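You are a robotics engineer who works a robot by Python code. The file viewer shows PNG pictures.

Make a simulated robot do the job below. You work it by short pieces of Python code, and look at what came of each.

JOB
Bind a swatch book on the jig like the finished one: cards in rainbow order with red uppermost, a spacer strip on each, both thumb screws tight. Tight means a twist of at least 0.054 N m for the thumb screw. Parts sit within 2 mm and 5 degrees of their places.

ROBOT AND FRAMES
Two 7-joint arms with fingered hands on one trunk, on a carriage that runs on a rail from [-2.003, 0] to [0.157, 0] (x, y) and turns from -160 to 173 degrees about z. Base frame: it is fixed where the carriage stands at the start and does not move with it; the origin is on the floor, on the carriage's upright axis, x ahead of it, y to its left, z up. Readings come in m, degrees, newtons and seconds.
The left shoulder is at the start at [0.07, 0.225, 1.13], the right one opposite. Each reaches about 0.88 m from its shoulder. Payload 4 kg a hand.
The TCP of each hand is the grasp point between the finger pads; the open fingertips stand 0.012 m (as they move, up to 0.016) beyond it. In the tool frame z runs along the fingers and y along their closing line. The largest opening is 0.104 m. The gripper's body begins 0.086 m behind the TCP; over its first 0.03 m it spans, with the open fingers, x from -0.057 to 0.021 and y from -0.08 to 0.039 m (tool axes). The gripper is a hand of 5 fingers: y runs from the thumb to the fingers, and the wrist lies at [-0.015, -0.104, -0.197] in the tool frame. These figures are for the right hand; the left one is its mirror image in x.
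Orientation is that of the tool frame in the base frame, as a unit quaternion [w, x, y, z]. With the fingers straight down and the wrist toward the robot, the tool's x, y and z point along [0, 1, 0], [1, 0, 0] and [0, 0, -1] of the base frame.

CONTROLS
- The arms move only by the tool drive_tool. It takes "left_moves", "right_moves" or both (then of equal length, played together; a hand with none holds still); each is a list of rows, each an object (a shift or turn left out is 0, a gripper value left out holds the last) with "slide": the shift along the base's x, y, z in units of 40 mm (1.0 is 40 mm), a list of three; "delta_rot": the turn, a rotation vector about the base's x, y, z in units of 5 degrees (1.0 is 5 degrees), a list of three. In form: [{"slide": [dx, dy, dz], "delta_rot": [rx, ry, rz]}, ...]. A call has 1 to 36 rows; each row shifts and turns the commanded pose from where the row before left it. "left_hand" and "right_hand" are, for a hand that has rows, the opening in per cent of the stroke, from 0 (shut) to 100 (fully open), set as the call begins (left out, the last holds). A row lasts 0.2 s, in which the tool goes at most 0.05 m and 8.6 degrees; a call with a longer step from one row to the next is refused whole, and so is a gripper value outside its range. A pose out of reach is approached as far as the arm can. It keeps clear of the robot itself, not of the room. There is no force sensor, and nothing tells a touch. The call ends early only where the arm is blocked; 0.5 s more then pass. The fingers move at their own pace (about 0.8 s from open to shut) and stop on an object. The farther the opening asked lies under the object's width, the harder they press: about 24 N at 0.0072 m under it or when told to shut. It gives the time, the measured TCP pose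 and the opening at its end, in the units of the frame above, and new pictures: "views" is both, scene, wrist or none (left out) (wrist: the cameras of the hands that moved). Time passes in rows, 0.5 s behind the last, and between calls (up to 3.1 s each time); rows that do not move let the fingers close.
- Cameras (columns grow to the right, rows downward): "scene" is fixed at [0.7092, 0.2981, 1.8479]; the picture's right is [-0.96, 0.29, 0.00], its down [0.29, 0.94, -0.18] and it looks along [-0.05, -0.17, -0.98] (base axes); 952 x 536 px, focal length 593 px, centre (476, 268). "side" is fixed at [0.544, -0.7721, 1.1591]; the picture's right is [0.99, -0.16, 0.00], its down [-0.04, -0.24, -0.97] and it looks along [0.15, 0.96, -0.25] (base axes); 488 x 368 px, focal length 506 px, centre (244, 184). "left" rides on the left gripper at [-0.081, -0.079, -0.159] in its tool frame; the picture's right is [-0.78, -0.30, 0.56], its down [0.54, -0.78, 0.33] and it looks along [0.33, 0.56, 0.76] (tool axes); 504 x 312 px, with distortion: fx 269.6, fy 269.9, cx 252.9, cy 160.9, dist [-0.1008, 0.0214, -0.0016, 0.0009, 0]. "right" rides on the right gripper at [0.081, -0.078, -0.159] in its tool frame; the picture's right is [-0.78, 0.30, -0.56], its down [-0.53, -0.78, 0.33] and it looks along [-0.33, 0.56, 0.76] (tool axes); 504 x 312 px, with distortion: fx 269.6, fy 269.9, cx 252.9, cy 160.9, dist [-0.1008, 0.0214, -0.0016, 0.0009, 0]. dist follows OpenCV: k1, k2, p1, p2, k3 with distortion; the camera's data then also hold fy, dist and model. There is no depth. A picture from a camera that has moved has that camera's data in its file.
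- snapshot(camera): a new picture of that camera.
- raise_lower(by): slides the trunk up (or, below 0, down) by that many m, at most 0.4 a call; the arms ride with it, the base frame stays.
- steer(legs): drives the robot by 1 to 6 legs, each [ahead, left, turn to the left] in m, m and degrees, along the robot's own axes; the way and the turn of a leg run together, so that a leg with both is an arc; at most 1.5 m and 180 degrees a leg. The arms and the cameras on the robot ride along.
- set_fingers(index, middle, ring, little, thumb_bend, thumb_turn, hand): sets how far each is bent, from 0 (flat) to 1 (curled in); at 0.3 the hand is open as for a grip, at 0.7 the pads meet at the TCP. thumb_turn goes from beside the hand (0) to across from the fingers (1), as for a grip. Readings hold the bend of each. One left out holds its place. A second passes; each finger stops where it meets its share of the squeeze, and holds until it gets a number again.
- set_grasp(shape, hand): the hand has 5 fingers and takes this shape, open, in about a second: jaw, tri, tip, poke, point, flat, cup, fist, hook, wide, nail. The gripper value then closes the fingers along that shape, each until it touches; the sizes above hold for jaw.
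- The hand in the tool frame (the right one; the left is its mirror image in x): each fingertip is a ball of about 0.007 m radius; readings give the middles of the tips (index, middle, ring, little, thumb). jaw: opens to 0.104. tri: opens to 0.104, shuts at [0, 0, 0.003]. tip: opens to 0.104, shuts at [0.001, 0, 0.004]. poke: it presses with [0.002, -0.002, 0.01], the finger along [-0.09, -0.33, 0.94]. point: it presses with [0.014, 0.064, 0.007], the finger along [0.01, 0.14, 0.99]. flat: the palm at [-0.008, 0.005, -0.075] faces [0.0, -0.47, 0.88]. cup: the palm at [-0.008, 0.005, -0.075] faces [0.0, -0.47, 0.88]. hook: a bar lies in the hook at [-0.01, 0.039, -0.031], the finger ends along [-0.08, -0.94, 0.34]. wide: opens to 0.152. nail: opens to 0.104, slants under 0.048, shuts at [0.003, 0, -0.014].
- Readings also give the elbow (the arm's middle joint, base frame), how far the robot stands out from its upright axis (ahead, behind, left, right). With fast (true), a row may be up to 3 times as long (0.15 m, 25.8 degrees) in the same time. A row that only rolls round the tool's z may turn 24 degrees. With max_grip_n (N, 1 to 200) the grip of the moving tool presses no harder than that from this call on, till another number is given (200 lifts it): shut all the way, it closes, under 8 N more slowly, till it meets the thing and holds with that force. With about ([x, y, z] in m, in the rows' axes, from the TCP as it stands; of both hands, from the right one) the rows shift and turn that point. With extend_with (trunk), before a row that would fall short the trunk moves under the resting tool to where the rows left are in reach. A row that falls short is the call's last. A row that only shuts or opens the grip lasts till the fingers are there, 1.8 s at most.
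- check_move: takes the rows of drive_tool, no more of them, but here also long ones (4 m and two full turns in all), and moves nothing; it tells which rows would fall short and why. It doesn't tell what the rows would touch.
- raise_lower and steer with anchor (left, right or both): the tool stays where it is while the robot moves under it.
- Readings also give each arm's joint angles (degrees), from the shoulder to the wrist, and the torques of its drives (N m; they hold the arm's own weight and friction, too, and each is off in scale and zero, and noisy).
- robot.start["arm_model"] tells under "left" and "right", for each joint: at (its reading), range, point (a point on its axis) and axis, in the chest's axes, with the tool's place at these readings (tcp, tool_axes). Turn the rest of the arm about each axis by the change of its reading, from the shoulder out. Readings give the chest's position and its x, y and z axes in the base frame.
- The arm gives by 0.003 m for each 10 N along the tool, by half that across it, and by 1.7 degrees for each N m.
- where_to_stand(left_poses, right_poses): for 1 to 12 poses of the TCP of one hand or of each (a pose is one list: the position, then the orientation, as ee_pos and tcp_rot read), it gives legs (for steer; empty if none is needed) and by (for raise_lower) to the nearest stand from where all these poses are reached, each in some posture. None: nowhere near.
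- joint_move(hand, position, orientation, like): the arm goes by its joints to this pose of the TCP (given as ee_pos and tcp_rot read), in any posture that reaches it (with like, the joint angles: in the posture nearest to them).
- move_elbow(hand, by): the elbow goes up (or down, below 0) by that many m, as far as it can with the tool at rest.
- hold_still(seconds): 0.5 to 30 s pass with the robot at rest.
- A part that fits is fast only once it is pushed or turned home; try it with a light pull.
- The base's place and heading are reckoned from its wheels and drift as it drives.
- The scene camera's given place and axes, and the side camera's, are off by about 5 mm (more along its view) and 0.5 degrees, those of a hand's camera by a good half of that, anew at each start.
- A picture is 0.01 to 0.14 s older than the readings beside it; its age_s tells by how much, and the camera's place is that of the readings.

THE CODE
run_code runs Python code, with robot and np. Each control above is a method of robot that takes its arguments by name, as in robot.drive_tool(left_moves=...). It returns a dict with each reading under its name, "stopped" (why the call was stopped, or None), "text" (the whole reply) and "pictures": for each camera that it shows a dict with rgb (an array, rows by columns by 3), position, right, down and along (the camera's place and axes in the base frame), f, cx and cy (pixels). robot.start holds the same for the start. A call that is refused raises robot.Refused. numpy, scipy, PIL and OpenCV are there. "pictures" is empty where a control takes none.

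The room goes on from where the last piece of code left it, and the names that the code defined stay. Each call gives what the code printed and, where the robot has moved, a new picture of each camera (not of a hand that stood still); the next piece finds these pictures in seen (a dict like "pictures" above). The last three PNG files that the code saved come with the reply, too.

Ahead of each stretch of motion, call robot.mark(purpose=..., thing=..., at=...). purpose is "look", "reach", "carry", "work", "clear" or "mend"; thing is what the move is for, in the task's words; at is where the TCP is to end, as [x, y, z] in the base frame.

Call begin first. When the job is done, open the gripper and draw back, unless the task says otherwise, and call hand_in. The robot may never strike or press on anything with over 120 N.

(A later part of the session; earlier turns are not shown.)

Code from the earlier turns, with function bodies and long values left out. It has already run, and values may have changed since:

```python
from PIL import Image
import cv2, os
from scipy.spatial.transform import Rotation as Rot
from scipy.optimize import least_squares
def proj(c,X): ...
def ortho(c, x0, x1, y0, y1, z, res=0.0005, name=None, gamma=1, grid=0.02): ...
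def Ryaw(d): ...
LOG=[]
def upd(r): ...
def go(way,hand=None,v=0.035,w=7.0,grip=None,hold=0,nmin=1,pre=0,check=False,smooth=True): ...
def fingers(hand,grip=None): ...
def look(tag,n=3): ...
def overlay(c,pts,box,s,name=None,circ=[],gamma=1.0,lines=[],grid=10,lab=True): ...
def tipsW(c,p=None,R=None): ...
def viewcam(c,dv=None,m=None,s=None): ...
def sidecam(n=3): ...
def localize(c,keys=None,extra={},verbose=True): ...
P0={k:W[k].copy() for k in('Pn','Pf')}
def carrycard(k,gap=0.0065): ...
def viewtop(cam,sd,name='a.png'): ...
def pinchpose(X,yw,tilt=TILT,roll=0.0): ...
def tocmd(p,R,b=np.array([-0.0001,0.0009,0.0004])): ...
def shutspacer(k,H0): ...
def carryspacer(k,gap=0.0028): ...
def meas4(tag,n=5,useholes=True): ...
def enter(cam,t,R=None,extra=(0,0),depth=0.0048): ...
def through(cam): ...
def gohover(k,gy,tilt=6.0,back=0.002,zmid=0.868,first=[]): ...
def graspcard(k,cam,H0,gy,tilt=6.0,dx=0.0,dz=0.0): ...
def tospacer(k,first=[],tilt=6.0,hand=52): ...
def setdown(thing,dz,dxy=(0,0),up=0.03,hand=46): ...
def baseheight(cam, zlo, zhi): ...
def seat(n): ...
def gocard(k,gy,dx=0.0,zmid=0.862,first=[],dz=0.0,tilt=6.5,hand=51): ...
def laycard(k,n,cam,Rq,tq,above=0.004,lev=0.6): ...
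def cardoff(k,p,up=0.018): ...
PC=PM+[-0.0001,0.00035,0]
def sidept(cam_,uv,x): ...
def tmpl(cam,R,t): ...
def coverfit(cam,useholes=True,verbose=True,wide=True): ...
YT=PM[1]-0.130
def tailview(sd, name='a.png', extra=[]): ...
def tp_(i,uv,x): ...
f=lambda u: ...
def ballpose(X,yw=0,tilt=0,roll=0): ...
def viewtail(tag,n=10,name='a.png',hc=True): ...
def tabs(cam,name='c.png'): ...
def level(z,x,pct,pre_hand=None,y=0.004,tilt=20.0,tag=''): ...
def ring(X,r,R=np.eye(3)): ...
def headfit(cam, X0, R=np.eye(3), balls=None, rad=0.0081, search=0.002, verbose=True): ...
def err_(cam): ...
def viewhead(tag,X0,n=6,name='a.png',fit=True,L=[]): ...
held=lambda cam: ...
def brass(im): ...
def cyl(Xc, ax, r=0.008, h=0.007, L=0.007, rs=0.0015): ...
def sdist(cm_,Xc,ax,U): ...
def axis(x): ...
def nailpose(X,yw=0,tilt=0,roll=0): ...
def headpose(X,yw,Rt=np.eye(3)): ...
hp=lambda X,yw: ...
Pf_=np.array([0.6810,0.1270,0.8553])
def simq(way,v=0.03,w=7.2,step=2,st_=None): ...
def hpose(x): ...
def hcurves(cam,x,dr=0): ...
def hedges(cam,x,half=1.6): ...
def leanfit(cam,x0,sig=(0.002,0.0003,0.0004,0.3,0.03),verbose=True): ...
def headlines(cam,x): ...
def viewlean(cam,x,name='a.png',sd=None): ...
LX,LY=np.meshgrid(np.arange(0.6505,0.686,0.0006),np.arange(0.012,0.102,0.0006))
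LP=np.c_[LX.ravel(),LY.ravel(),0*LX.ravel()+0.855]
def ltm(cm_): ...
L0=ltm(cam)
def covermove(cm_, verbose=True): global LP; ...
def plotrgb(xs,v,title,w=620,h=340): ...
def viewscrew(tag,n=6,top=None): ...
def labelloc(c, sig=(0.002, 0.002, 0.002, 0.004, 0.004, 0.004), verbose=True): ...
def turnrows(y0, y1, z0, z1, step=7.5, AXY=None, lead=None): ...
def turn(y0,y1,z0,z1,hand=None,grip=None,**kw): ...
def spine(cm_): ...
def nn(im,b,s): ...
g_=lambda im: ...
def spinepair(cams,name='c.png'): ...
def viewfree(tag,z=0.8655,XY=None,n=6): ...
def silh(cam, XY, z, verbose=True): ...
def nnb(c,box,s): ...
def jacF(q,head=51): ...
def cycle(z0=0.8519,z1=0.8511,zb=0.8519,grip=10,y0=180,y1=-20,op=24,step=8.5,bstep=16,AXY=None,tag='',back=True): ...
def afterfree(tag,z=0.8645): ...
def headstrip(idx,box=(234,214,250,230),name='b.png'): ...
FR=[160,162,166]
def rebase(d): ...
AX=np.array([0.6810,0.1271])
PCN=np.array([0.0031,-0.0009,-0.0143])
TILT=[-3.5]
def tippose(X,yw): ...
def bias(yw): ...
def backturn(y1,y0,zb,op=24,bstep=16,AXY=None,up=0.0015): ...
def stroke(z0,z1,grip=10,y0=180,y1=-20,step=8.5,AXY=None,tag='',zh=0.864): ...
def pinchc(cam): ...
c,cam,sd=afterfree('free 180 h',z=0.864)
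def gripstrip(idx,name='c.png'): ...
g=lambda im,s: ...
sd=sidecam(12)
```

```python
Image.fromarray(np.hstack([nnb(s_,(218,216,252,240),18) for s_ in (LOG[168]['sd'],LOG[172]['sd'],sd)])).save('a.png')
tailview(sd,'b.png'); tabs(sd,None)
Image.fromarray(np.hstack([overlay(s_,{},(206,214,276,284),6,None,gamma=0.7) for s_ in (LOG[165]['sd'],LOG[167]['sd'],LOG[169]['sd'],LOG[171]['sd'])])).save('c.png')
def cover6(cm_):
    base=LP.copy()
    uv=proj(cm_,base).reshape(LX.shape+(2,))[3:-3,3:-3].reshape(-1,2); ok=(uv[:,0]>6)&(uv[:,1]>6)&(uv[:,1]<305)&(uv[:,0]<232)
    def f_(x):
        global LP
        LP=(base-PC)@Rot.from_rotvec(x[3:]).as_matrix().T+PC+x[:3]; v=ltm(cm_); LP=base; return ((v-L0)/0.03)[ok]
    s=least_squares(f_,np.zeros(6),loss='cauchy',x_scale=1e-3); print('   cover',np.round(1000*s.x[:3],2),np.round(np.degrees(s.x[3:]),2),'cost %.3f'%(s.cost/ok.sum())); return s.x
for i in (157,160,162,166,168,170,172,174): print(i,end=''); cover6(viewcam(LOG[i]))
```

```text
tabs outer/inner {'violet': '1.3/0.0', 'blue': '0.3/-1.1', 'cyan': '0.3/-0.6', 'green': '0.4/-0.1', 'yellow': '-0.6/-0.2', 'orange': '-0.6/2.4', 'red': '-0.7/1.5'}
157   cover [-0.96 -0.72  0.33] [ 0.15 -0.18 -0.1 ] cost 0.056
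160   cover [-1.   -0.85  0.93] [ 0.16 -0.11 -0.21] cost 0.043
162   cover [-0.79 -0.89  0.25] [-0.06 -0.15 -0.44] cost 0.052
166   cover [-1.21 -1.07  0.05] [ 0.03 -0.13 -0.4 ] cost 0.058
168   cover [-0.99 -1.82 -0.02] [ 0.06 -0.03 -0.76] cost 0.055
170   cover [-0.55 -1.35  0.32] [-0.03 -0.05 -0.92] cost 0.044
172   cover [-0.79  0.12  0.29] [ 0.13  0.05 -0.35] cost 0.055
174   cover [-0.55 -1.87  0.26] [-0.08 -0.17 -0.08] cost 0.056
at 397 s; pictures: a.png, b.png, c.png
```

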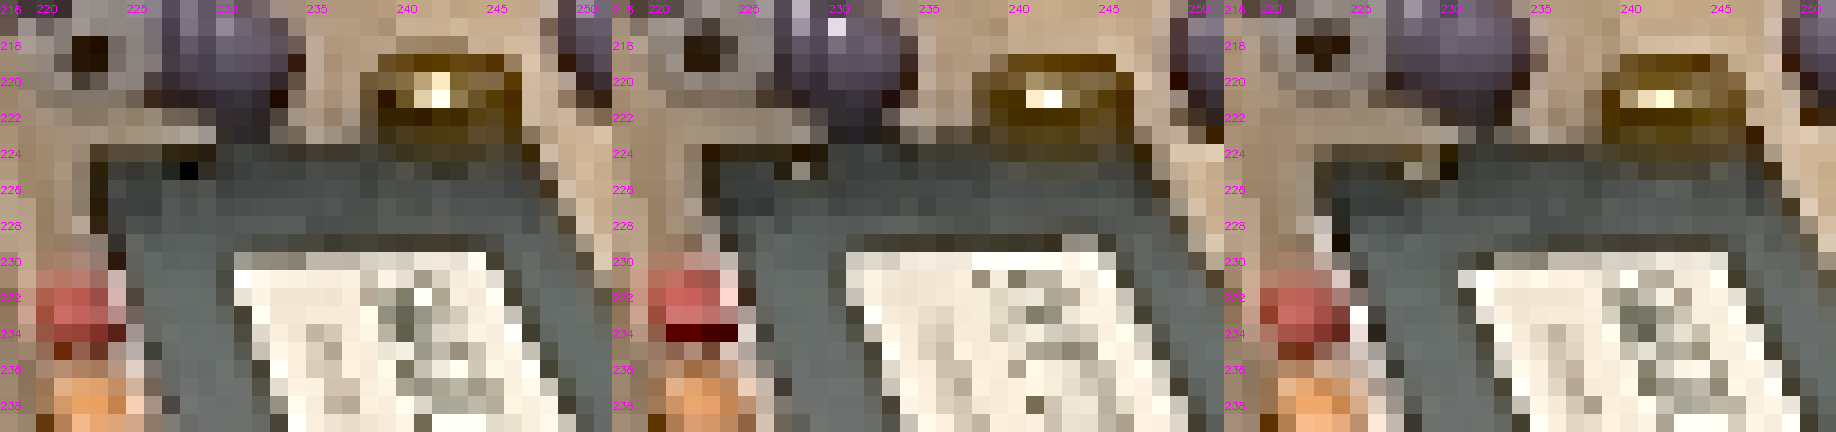

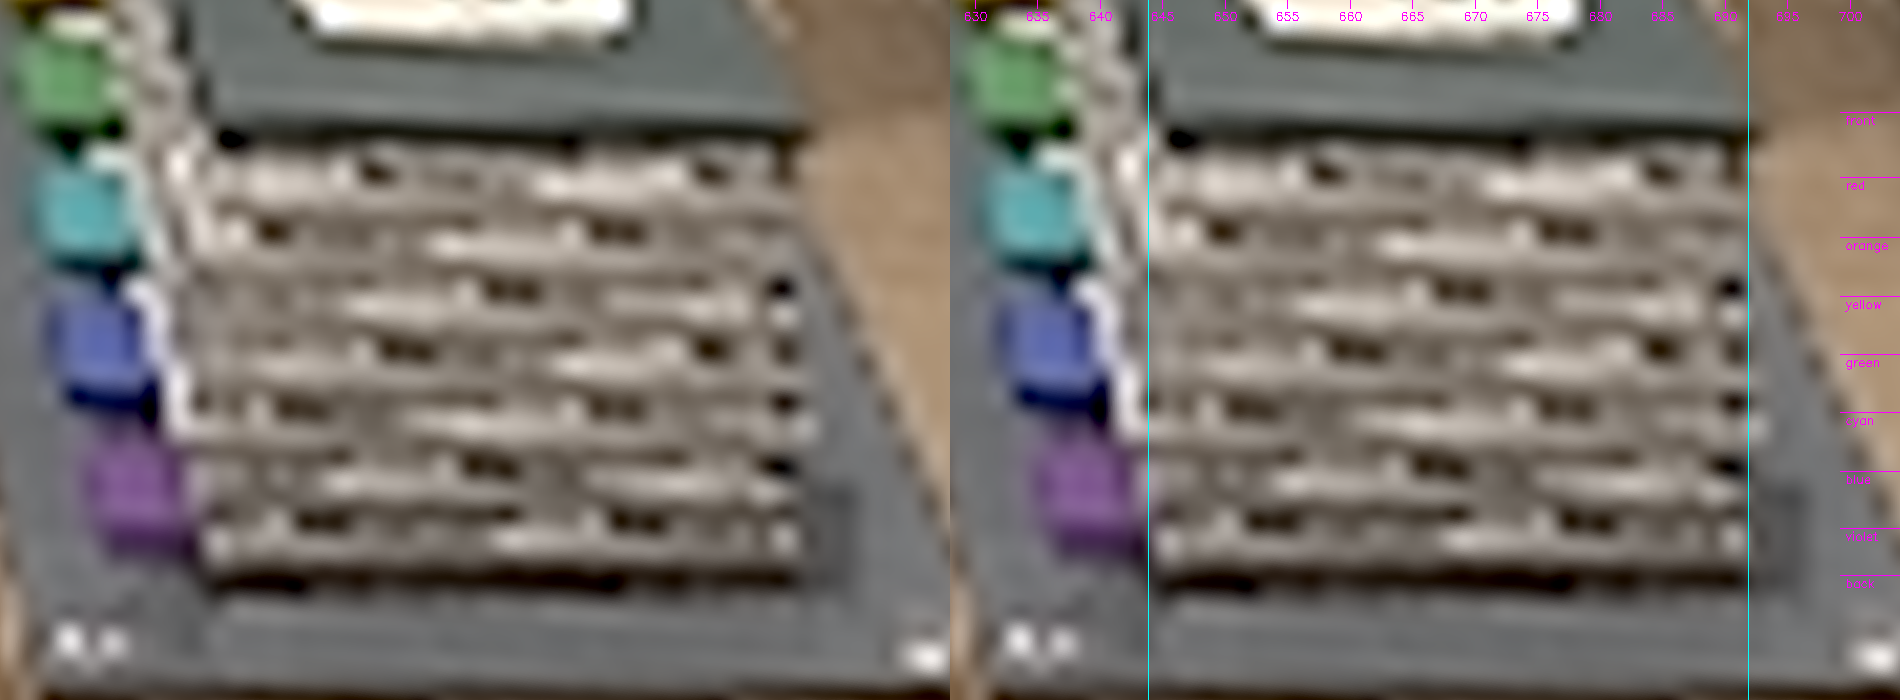

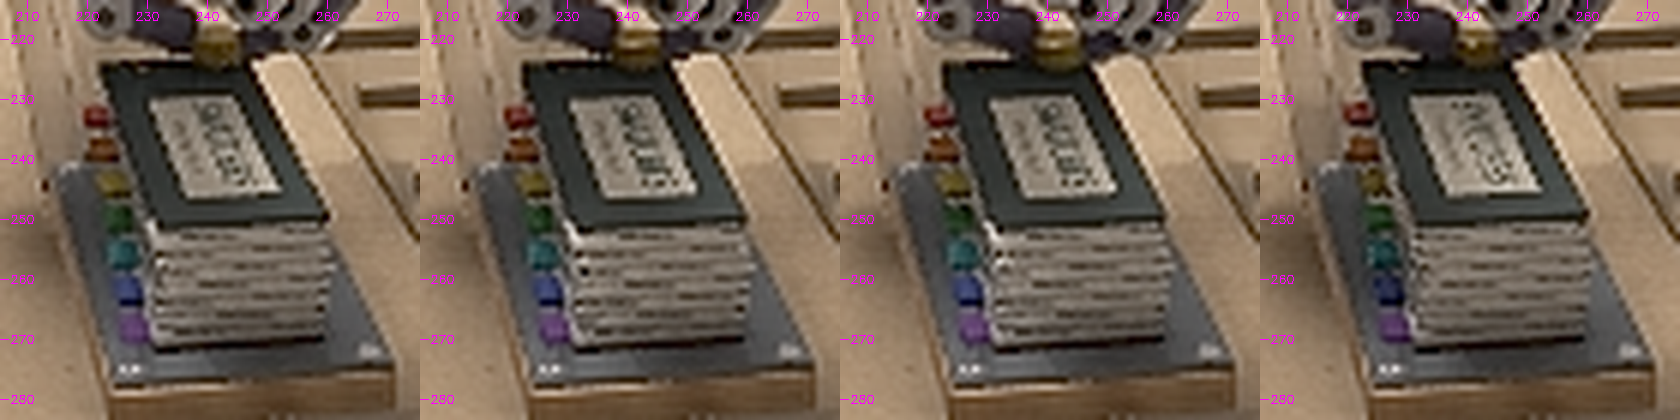

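```python
def farface(cm_,y0=-0.015,y1=0.015,x=0.692):
    ys=np.arange(y0,y1,0.00007); zs_=np.arange(0.862,0.808,-0.00007); Yg,Zg=np.meshgrid(ys,zs_); uv=proj(cm_,np.c_[np.full(Yg.size,x),Yg.ravel(),Zg.ravel()]).astype(np.float32)
    im=cv2.remap(cm_['rgb'].astype(np.float32),uv[:,0].reshape(Yg.shape),uv[:,1].reshape(Yg.shape),cv2.INTER_CUBIC); im=(255*(np.clip(im,0,255)/255)**0.7).astype(np.uint8).copy()
    for y in np.arange(np.ceil(y0/0.005)*0.005,y1,0.005): c_=int((y-y0)/0.00007); cv2.line(im,(c_,0),(c_,10),(255,0,255),1); cv2.putText(im,'%.0f'%(y*1000),(c_-8,24),0,0.4,(255,0,255),1)
    for yy in (YT,YT+0.14):
        c_=int((yy-y0)/0.00007); cv2.line(im,(c_,30),(c_,len(zs_)),(0,255,255),1)
    for z in (0.8553,0.8154): r_=int((0.862-z)/0.00007); cv2.line(im,(0,r_),(40,r_),(255,0,255),1); cv2.line(im,(len(ys)-40,r_),(len(ys),r_),(255,0,255),1)
    return im
Image.fromarray(np.hstack([farface(viewcam(LOG[i])) for i in (147,170,172,174)])).save('a.png')
Image.fromarray(np.hstack([farface(viewcam(LOG[i]),0.118,0.148) for i in (147,170,172,174)])).save('b.png')
Image.fromarray(np.hstack([ortho(viewcam(LOG[i]),0.636,0.700,-0.015,0.045,0.8553,res=0.00013,gamma=0.7,grid=0.005) for i in (147,172,174)])).save('c.png')
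print(LP.min(0),LP.max(0))
```

```text
[0.6505 0.012  0.855 ] [0.6859 0.1014 0.855 ]
at 397 s; pictures: a.png, b.png, c.png
```

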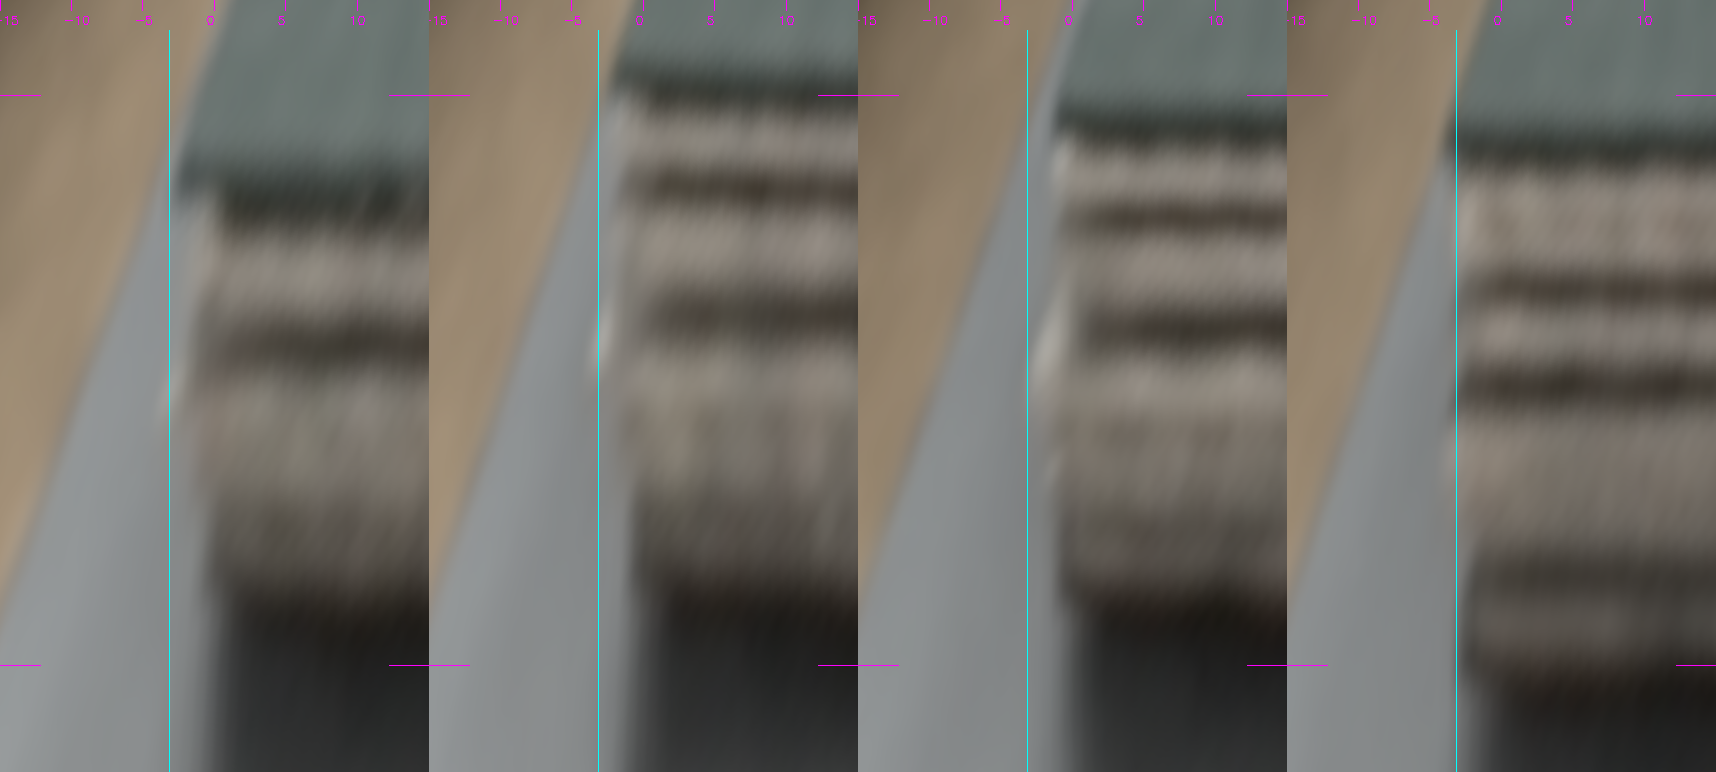

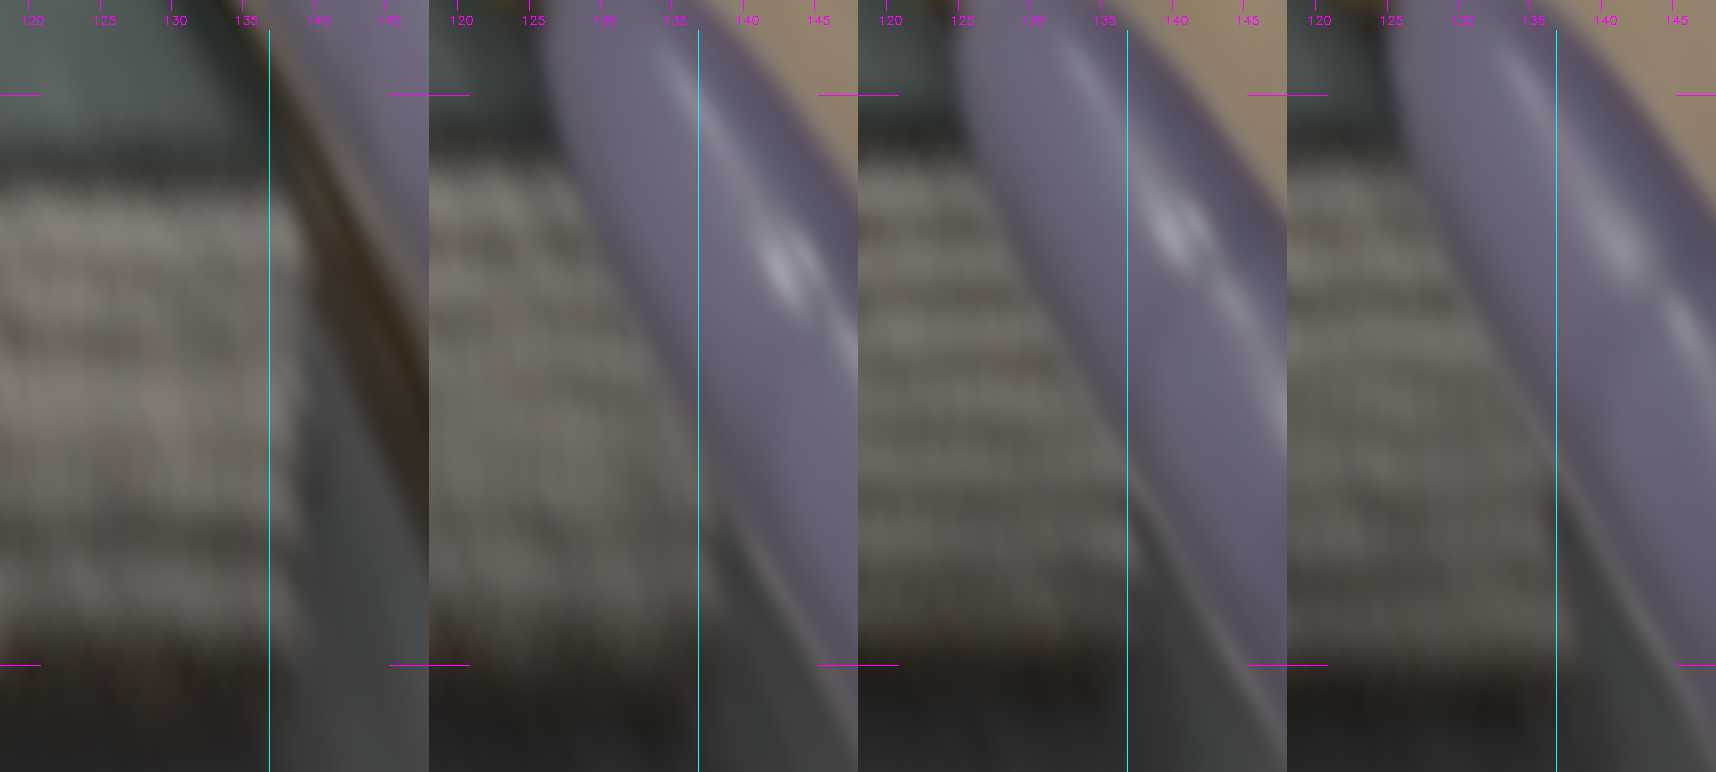

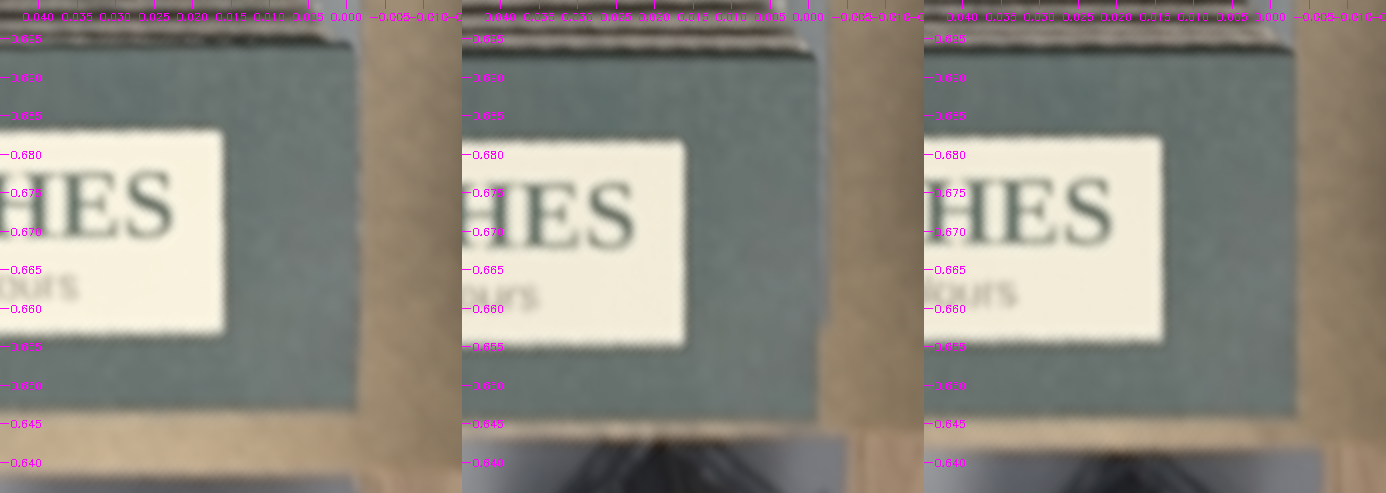

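```python
rebase([0,-0.0002,0.0012])
robot.mark(purpose='reach',thing='first thumb screw',at=[0.681,0.127,0.886])
go(tocmd(np.array([AX[0],AX[1],0.886]),Ryaw(180),bias(180)),v=0.02)
r=robot.set_grasp(shape='tri',hand='right'); upd(r); print(r['right_fingertips'],r['right_bend'])
r=fingers(24)
c=look('tri above',n=4); cam=localize(c); x=covermove(cam)
```

```text
t 398.3 stop None p [0.6825 0.1273 0.8867] yaw 179.84 tilt -0.32 0.16 w 0.0256 q [59.6, 63.5, -73.8, 90.3, 112.8, -88.8, -106.6] chest [0.1566, 0.0007, 1.2307]
   rows 3 meas-cmd mm [1.8 0.3 1.4]
t 399.2 stop None p [0.6825 0.1268 0.8865] yaw 179.68 tilt -0.32 0.16 w 0.0941 q [59.6, 63.5, -73.8, 90.3, 112.9, -88.8, -106.6] chest [0.1565, 0.0006, 1.2307]
[[0.0078, 0.0582, 0.0028], [-0.0089, 0.0532, 0.0031], [-0.0247, -0.0071, -0.0551], [-0.0365, -0.0094, -0.0617], [0.0011, -0.0587, 0.0021]] [0.31, 0.34, 0.95, 0.96, 0.33, 0.96]
t 401.1 stop None p [0.6825 0.1268 0.8865] yaw 179.68 tilt -0.32 0.16 w 0.0244 q [59.6, 63.5, -73.8, 90.3, 112.9, -88.8, -106.6] chest [0.1566, 0.0007, 1.2307]
   tips [[0.0076, 0.0192, 0.0044], [-0.0086, 0.0201, 0.0043], [-0.0247, -0.0071, -0.0551], [-0.0357, -0.0076, -0.0614], [0.0006, -0.0211, 0.003]] [0.6, 0.6, 0.95, 0.96, 0.61, 1.0]
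look 175 tri above
 loc tri above j_lf j_rf rms 0.08
   tcp(map) [0.6814 0.1272 0.8859] true-cmd [0.7 0.2 0.6] [-0.11  0.24 -0.43]
   cover moved [-0.   -1.93] yaw -0.35 n 7776 cost/n 0.08
at 401 s; pictures: scene, right, side
```

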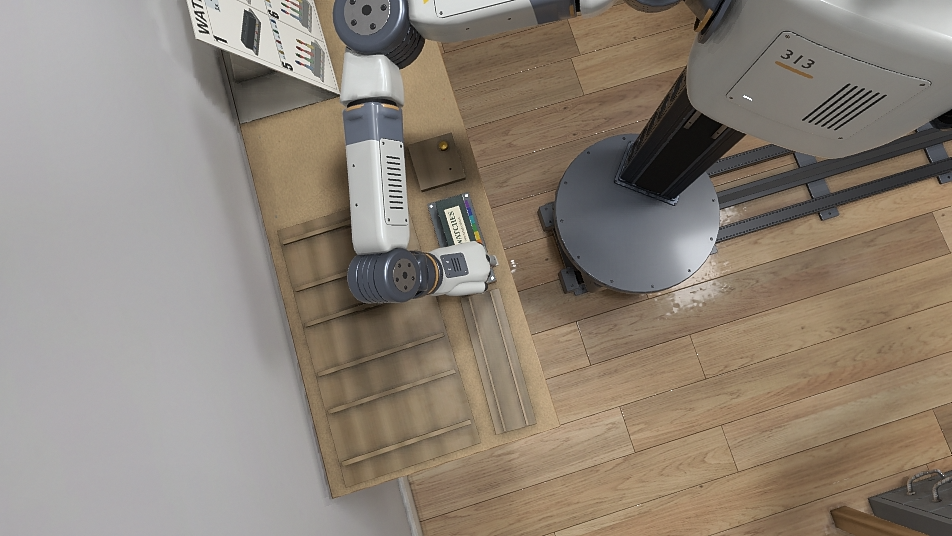

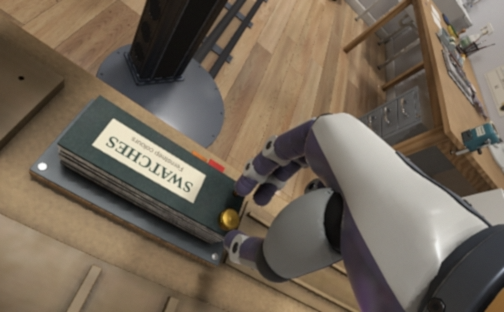

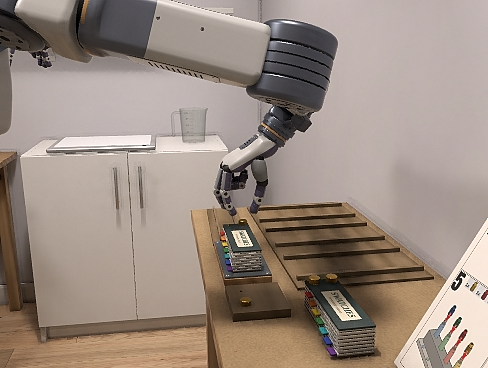

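```python
sd=sidecam(12); c['sd']=sd; T=np.array(tipsW(c,cam['tp'],cam['tR']))
X=np.array([0.6808,0.1262,0.8637]); LL=[ring(X-[0,0,0.0006],0.0079),ring(X-[0,0,0.0078],0.008),ring(P0['Pn'],0.0024)]
bx=(206,180,262,240); a=overlay(cam,{},bx,16,None,gamma=0.65,lines=LL); b=overlay(cam,{},bx,16,None,gamma=0.65); Image.fromarray(np.hstack([a,b])).save('a.png')
Image.fromarray(np.hstack([nnb(sd,(300,268,344,296),24),nnb(sd,(218,210,252,238),24)])).save('b.png')
print(proj(cam,P0['Pn']),T[[0,1,4]])
silh(cam,X[:2],0.864); k=labelloc(c); silh(k,AX,0.864)
Image.fromarray(ortho(cam,0.636,0.700,0.090,0.145,0.8553,res=0.00006,gamma=0.65,grid=0.005)).save('c.png')
```

```text
[[236.6801 192.6516]] [[0.6622 0.1198 0.8816]
 [0.6614 0.136  0.8817]
 [0.7025 0.1265 0.8828]]
    far [7.8 7.4 7.4 7.1 6.8 6.2 6.4 6.6 6.9 7.  7.1]
    low [ 3.7  3.8  3.7  4.   3.4  2.5  1.3  0.9  0.4 -0.1 -0.4]
   by label: tcp [0.6813 0.1293 0.8859] tip [0.682  0.1262 0.889 ] rot [ 0.   -0.1   0.11] n 7776 jig px {'j_lf': [-2.07, -0.81], 'j_rf': [-1.87, -2.58]}
    far [9.2 8.9 8.6 8.3 7.7 7.4 7.4 7.6 7.5 7.4 7.2]
    low [4.2 4.  4.3 3.8 3.3 3.1 2.2 1.9 1.4 0.7 0.1]
at 401 s; pictures: a.png, b.png, c.png
```

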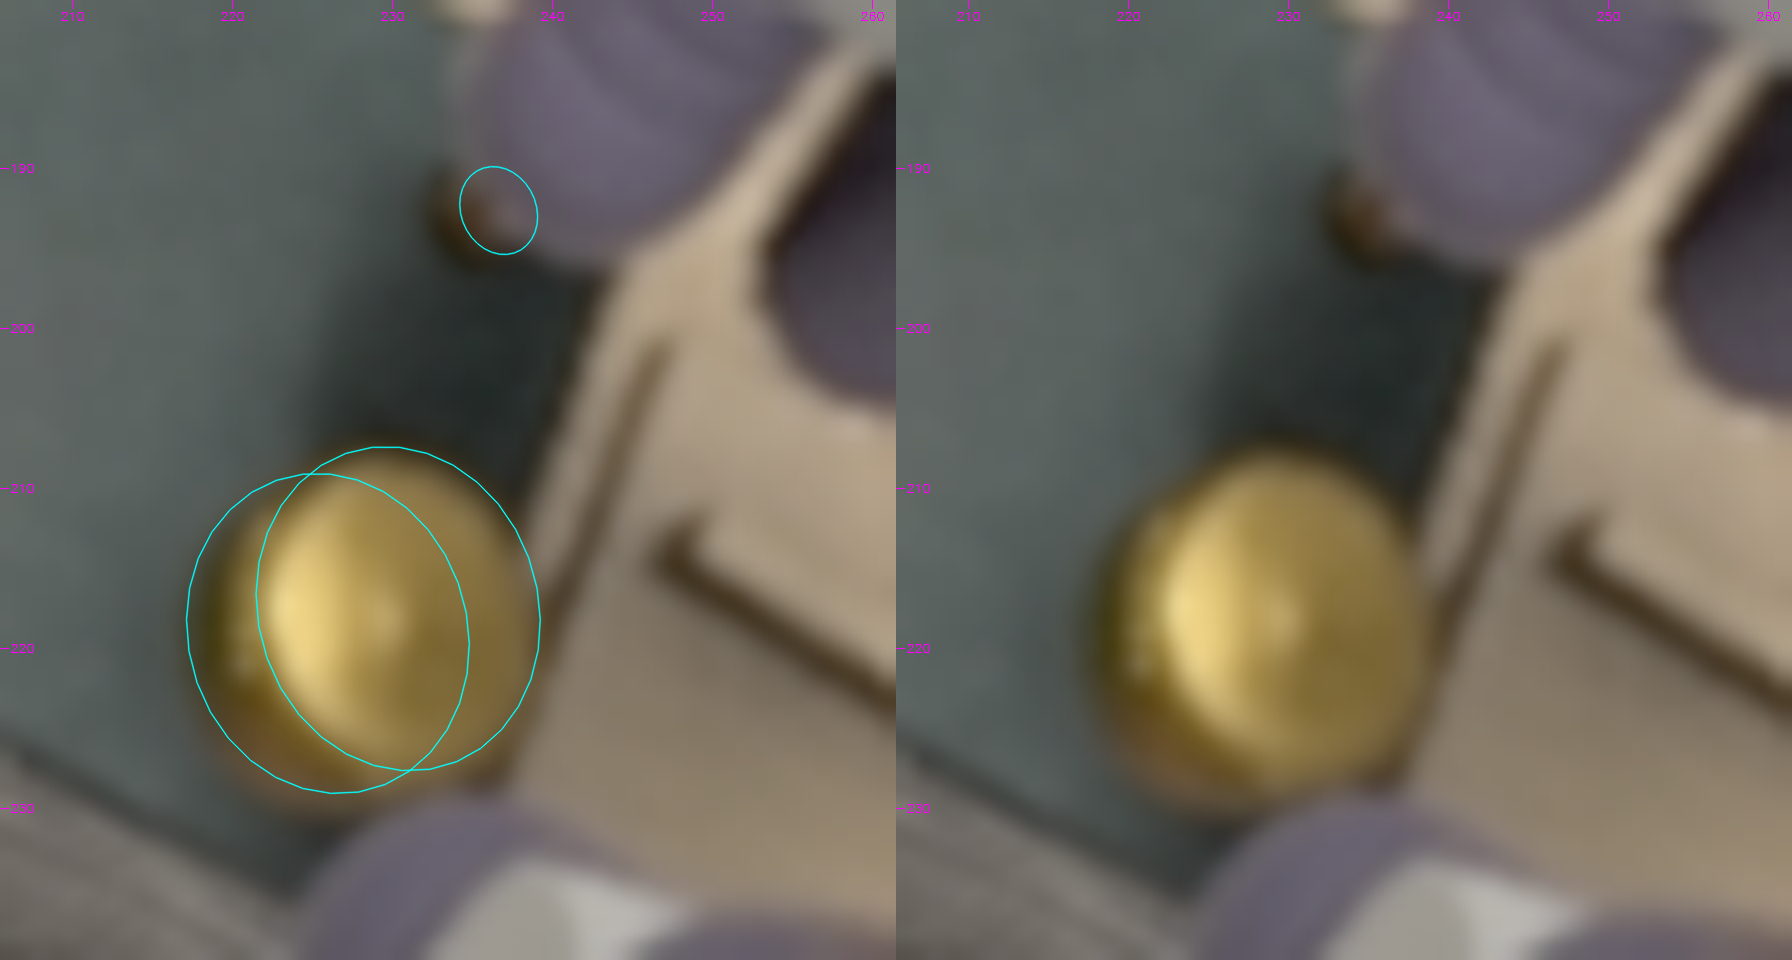

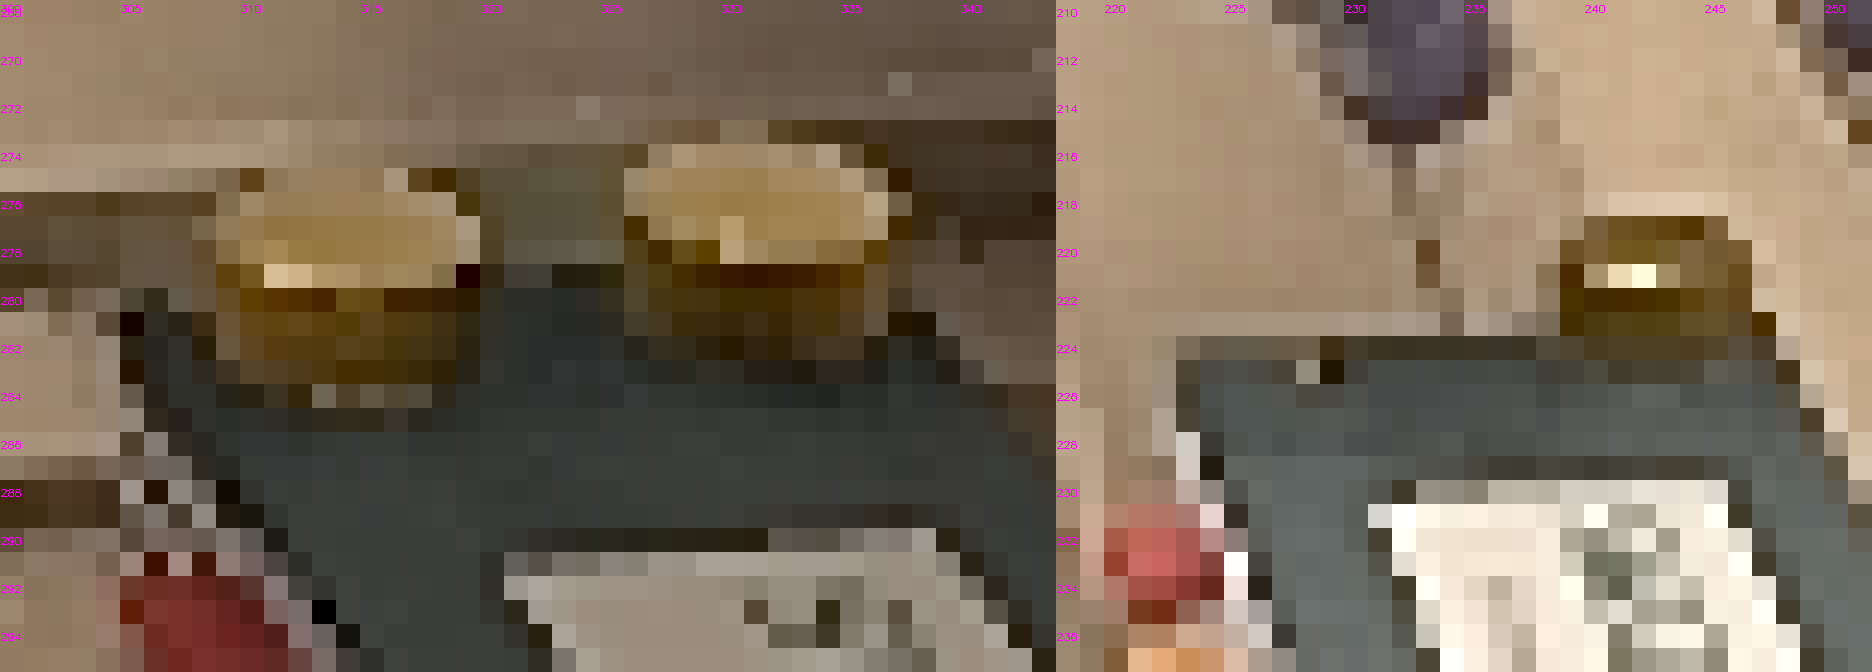

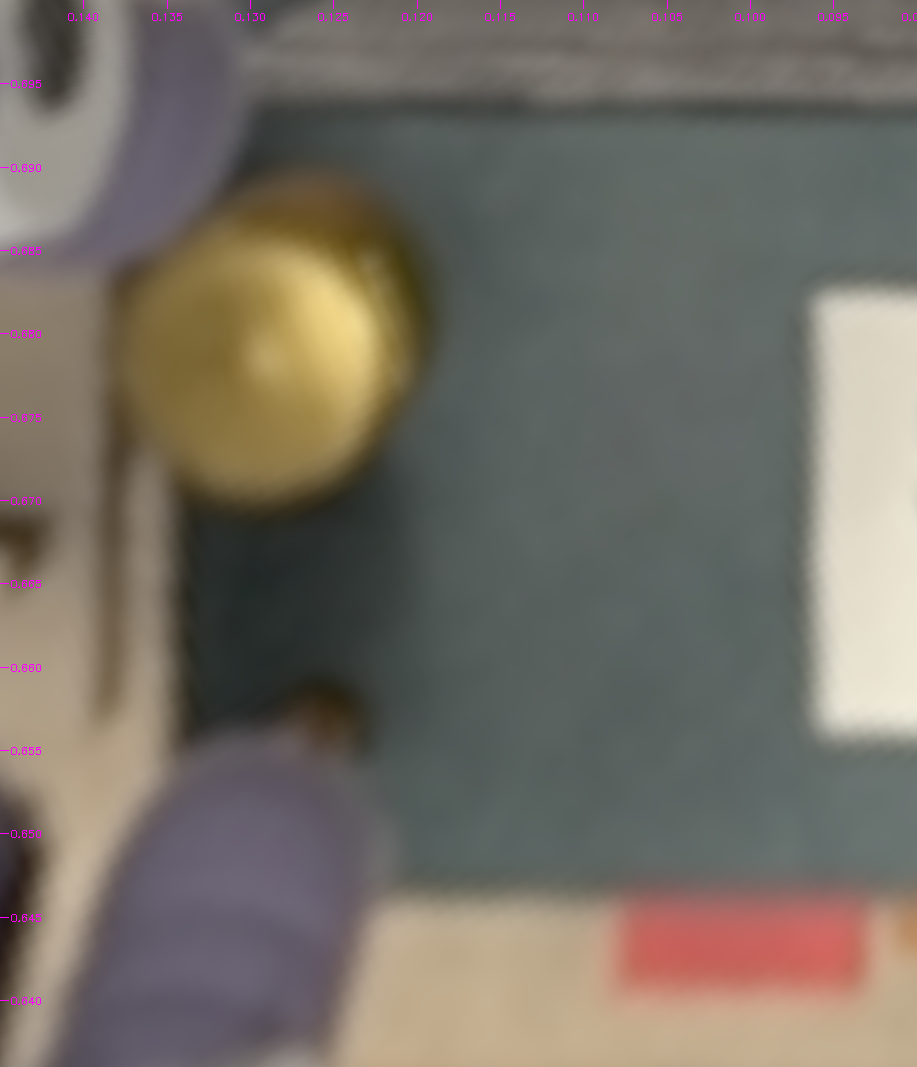

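```python
PC3=np.array([-0.0002,0.0006,0.0043]); MODE=['tri']
def tippose(X,yw):
    if MODE[0]=='tri': R=Ryaw(yw); return np.array(X)-R@PC3,R
    R=Ryaw(yw)@Rot.from_euler('x',TILT[0],degrees=True).as_matrix(); return np.array(X)+[0,0,0.0112]-R@PCN,R
def bias(yw): return np.array([np.interp(yw,[-20,90,180],[0.0006,0.0005,0.0005]),np.interp(yw,[-20,90,180],[-0.0005,-0.0001,0.0001]),0.0006])
def view3(tag,XY,z=0.8645,n=6,box=(212,176,276,240)):
    c=look(tag,n=n); cam=localize(c); sd=sidecam(8); c['sd']=sd; T=np.array(tipsW(c,cam['tp'],cam['tR']))
    print('   centre',np.round(cam['tp']+cam['tR']@PC3,4),'balls',np.round(T[[0,1,4]],4).tolist(),'\n   tips',np.round(1000*np.array(c['r']['right_fingertips']),1)[[0,1,4]].tolist(),c['r']['right_bend'],'torques',c['r']['right_joint torques'])
    X=np.array([XY[0],XY[1],z]); LL=[ring(X-[0,0,0.0006],0.0079),ring(X-[0,0,0.0078],0.008)]
    a=overlay(cam,{},box,14,None,gamma=0.65,lines=LL); b=overlay(sd,{'p':Pf_,'n':P0['Pn']},(218,200,256,238),24,None,gamma=0.7,lines=LL,lab=False); Image.fromarray(np.hstack([a[:896],b[:896]])).save('a.png')
    return c,cam,sd
robot.mark(purpose='reach',thing='first thumb screw',at=[0.6826,0.126,0.868])
go(tocmd(*tippose([0.6818,0.1264,0.8637],180),bias(180)),v=0.008)
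c,cam,sd=view3('tri at',(0.682,0.1263))
```

```text
t 402.0 stop None p [0.6836 0.1262 0.8694] yaw 179.68 tilt -0.32 0.16 w 0.0244 q [57.9, 62.6, -74.1, 88.5, 112.0, -87.5, -108.4] chest [0.1566, 0.0007, 1.2307]
   rows 3 meas-cmd mm [1.7 0.1 2. ]
look 176 tri at
 loc tri at j_lf j_rf rms 0.16
   tcp(map) [0.6827 0.1265 0.8674] true-cmd [ 0.8  0.4 -0. ] [-0.1   0.25 -0.36]
   centre [0.6821 0.1267 0.8631] balls [[0.6626, 0.1189, 0.8636], [0.6627, 0.1352, 0.8631], [0.7034, 0.1266, 0.8644]] 
   tips [[7.7, 20.1, 3.9], [-8.6, 20.1, 4.3], [-0.3, -20.7, 2.9]] [0.6, 0.6, 0.95, 0.96, 0.61, 1.0] torques [10.22, 5.24, 8.4, 1.18, 0.71, -0.19, 0.0]
at 402 s; pictures: scene, right, side, a.png
```

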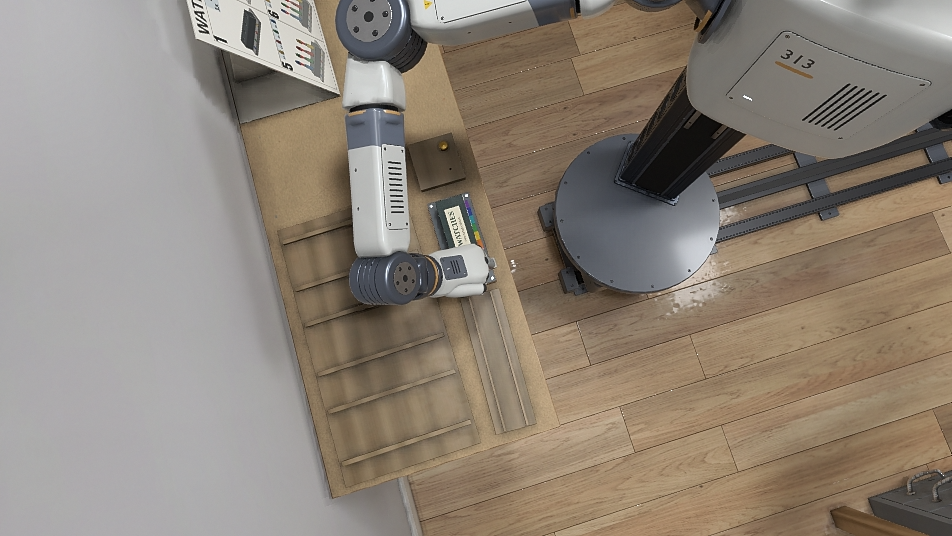

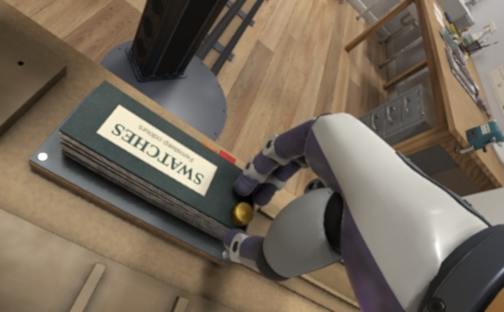

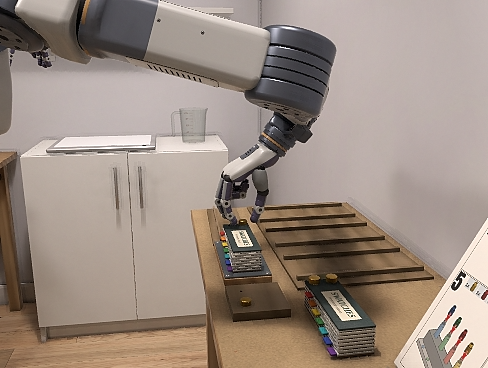

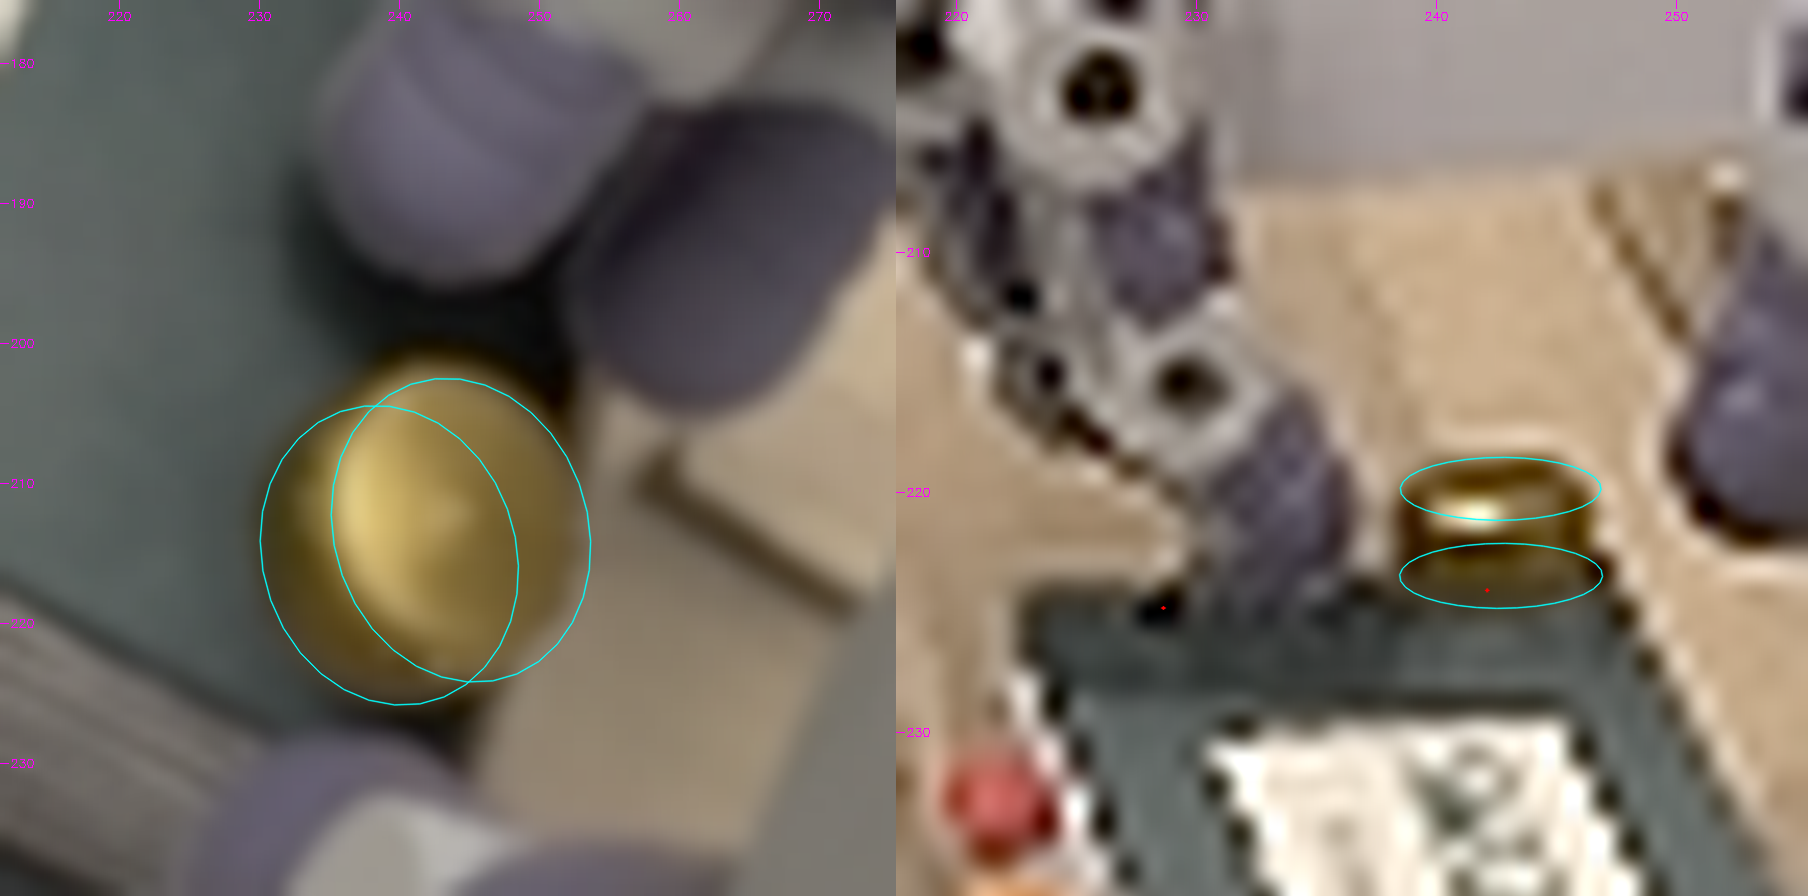

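```python
robot.mark(purpose='work',thing='first thumb screw',at=[0.6817,0.127,0.867])
r=fingers(0,12)
c,cam,sd=view3('tri grip',(0.6815,0.1262)); x=covermove(cam); G0=c
```

```text
t 403.5 stop None p [0.6826 0.1269 0.8719] yaw 179.68 tilt -0.24 0.08 w 0.0075 q [58.1, 62.7, -74.0, 88.7, 112.1, -87.7, -108.2] chest [0.1563, -0.0006, 1.2306]
   tips [[0.0082, 0.0081, 0.0033], [-0.0085, 0.0115, 0.0032], [-0.0245, -0.0067, -0.0597], [-0.0363, -0.0077, -0.066], [0.0004, -0.0047, 0.0006]] [0.7, 0.68, 0.98, 0.99, 0.74, 1.0]
look 177 tri grip
 loc tri grip j_lf j_rf rms 0.09
   tcp(map) [0.6825 0.1271 0.8703] true-cmd [0.6 1.  2.9] [-0.06  0.21 -0.36]
   centre [0.6819 0.1273 0.866 ] balls [[0.6744, 0.1189, 0.867], [0.6711, 0.1356, 0.8671], [0.6872, 0.1266, 0.8697]] 
   tips [[8.2, 8.1, 3.3], [-8.5, 11.5, 3.2], [0.4, -4.7, 0.6]] [0.7, 0.68, 0.98, 0.99, 0.74, 1.0] torques [8.78, 5.07, 6.63, 0.89, 0.23, -0.15, 0.05]
   cover moved [-0.4  -2.02] yaw -0.11 n 7776 cost/n 0.07
at 404 s; pictures: scene, right, side, a.png
```

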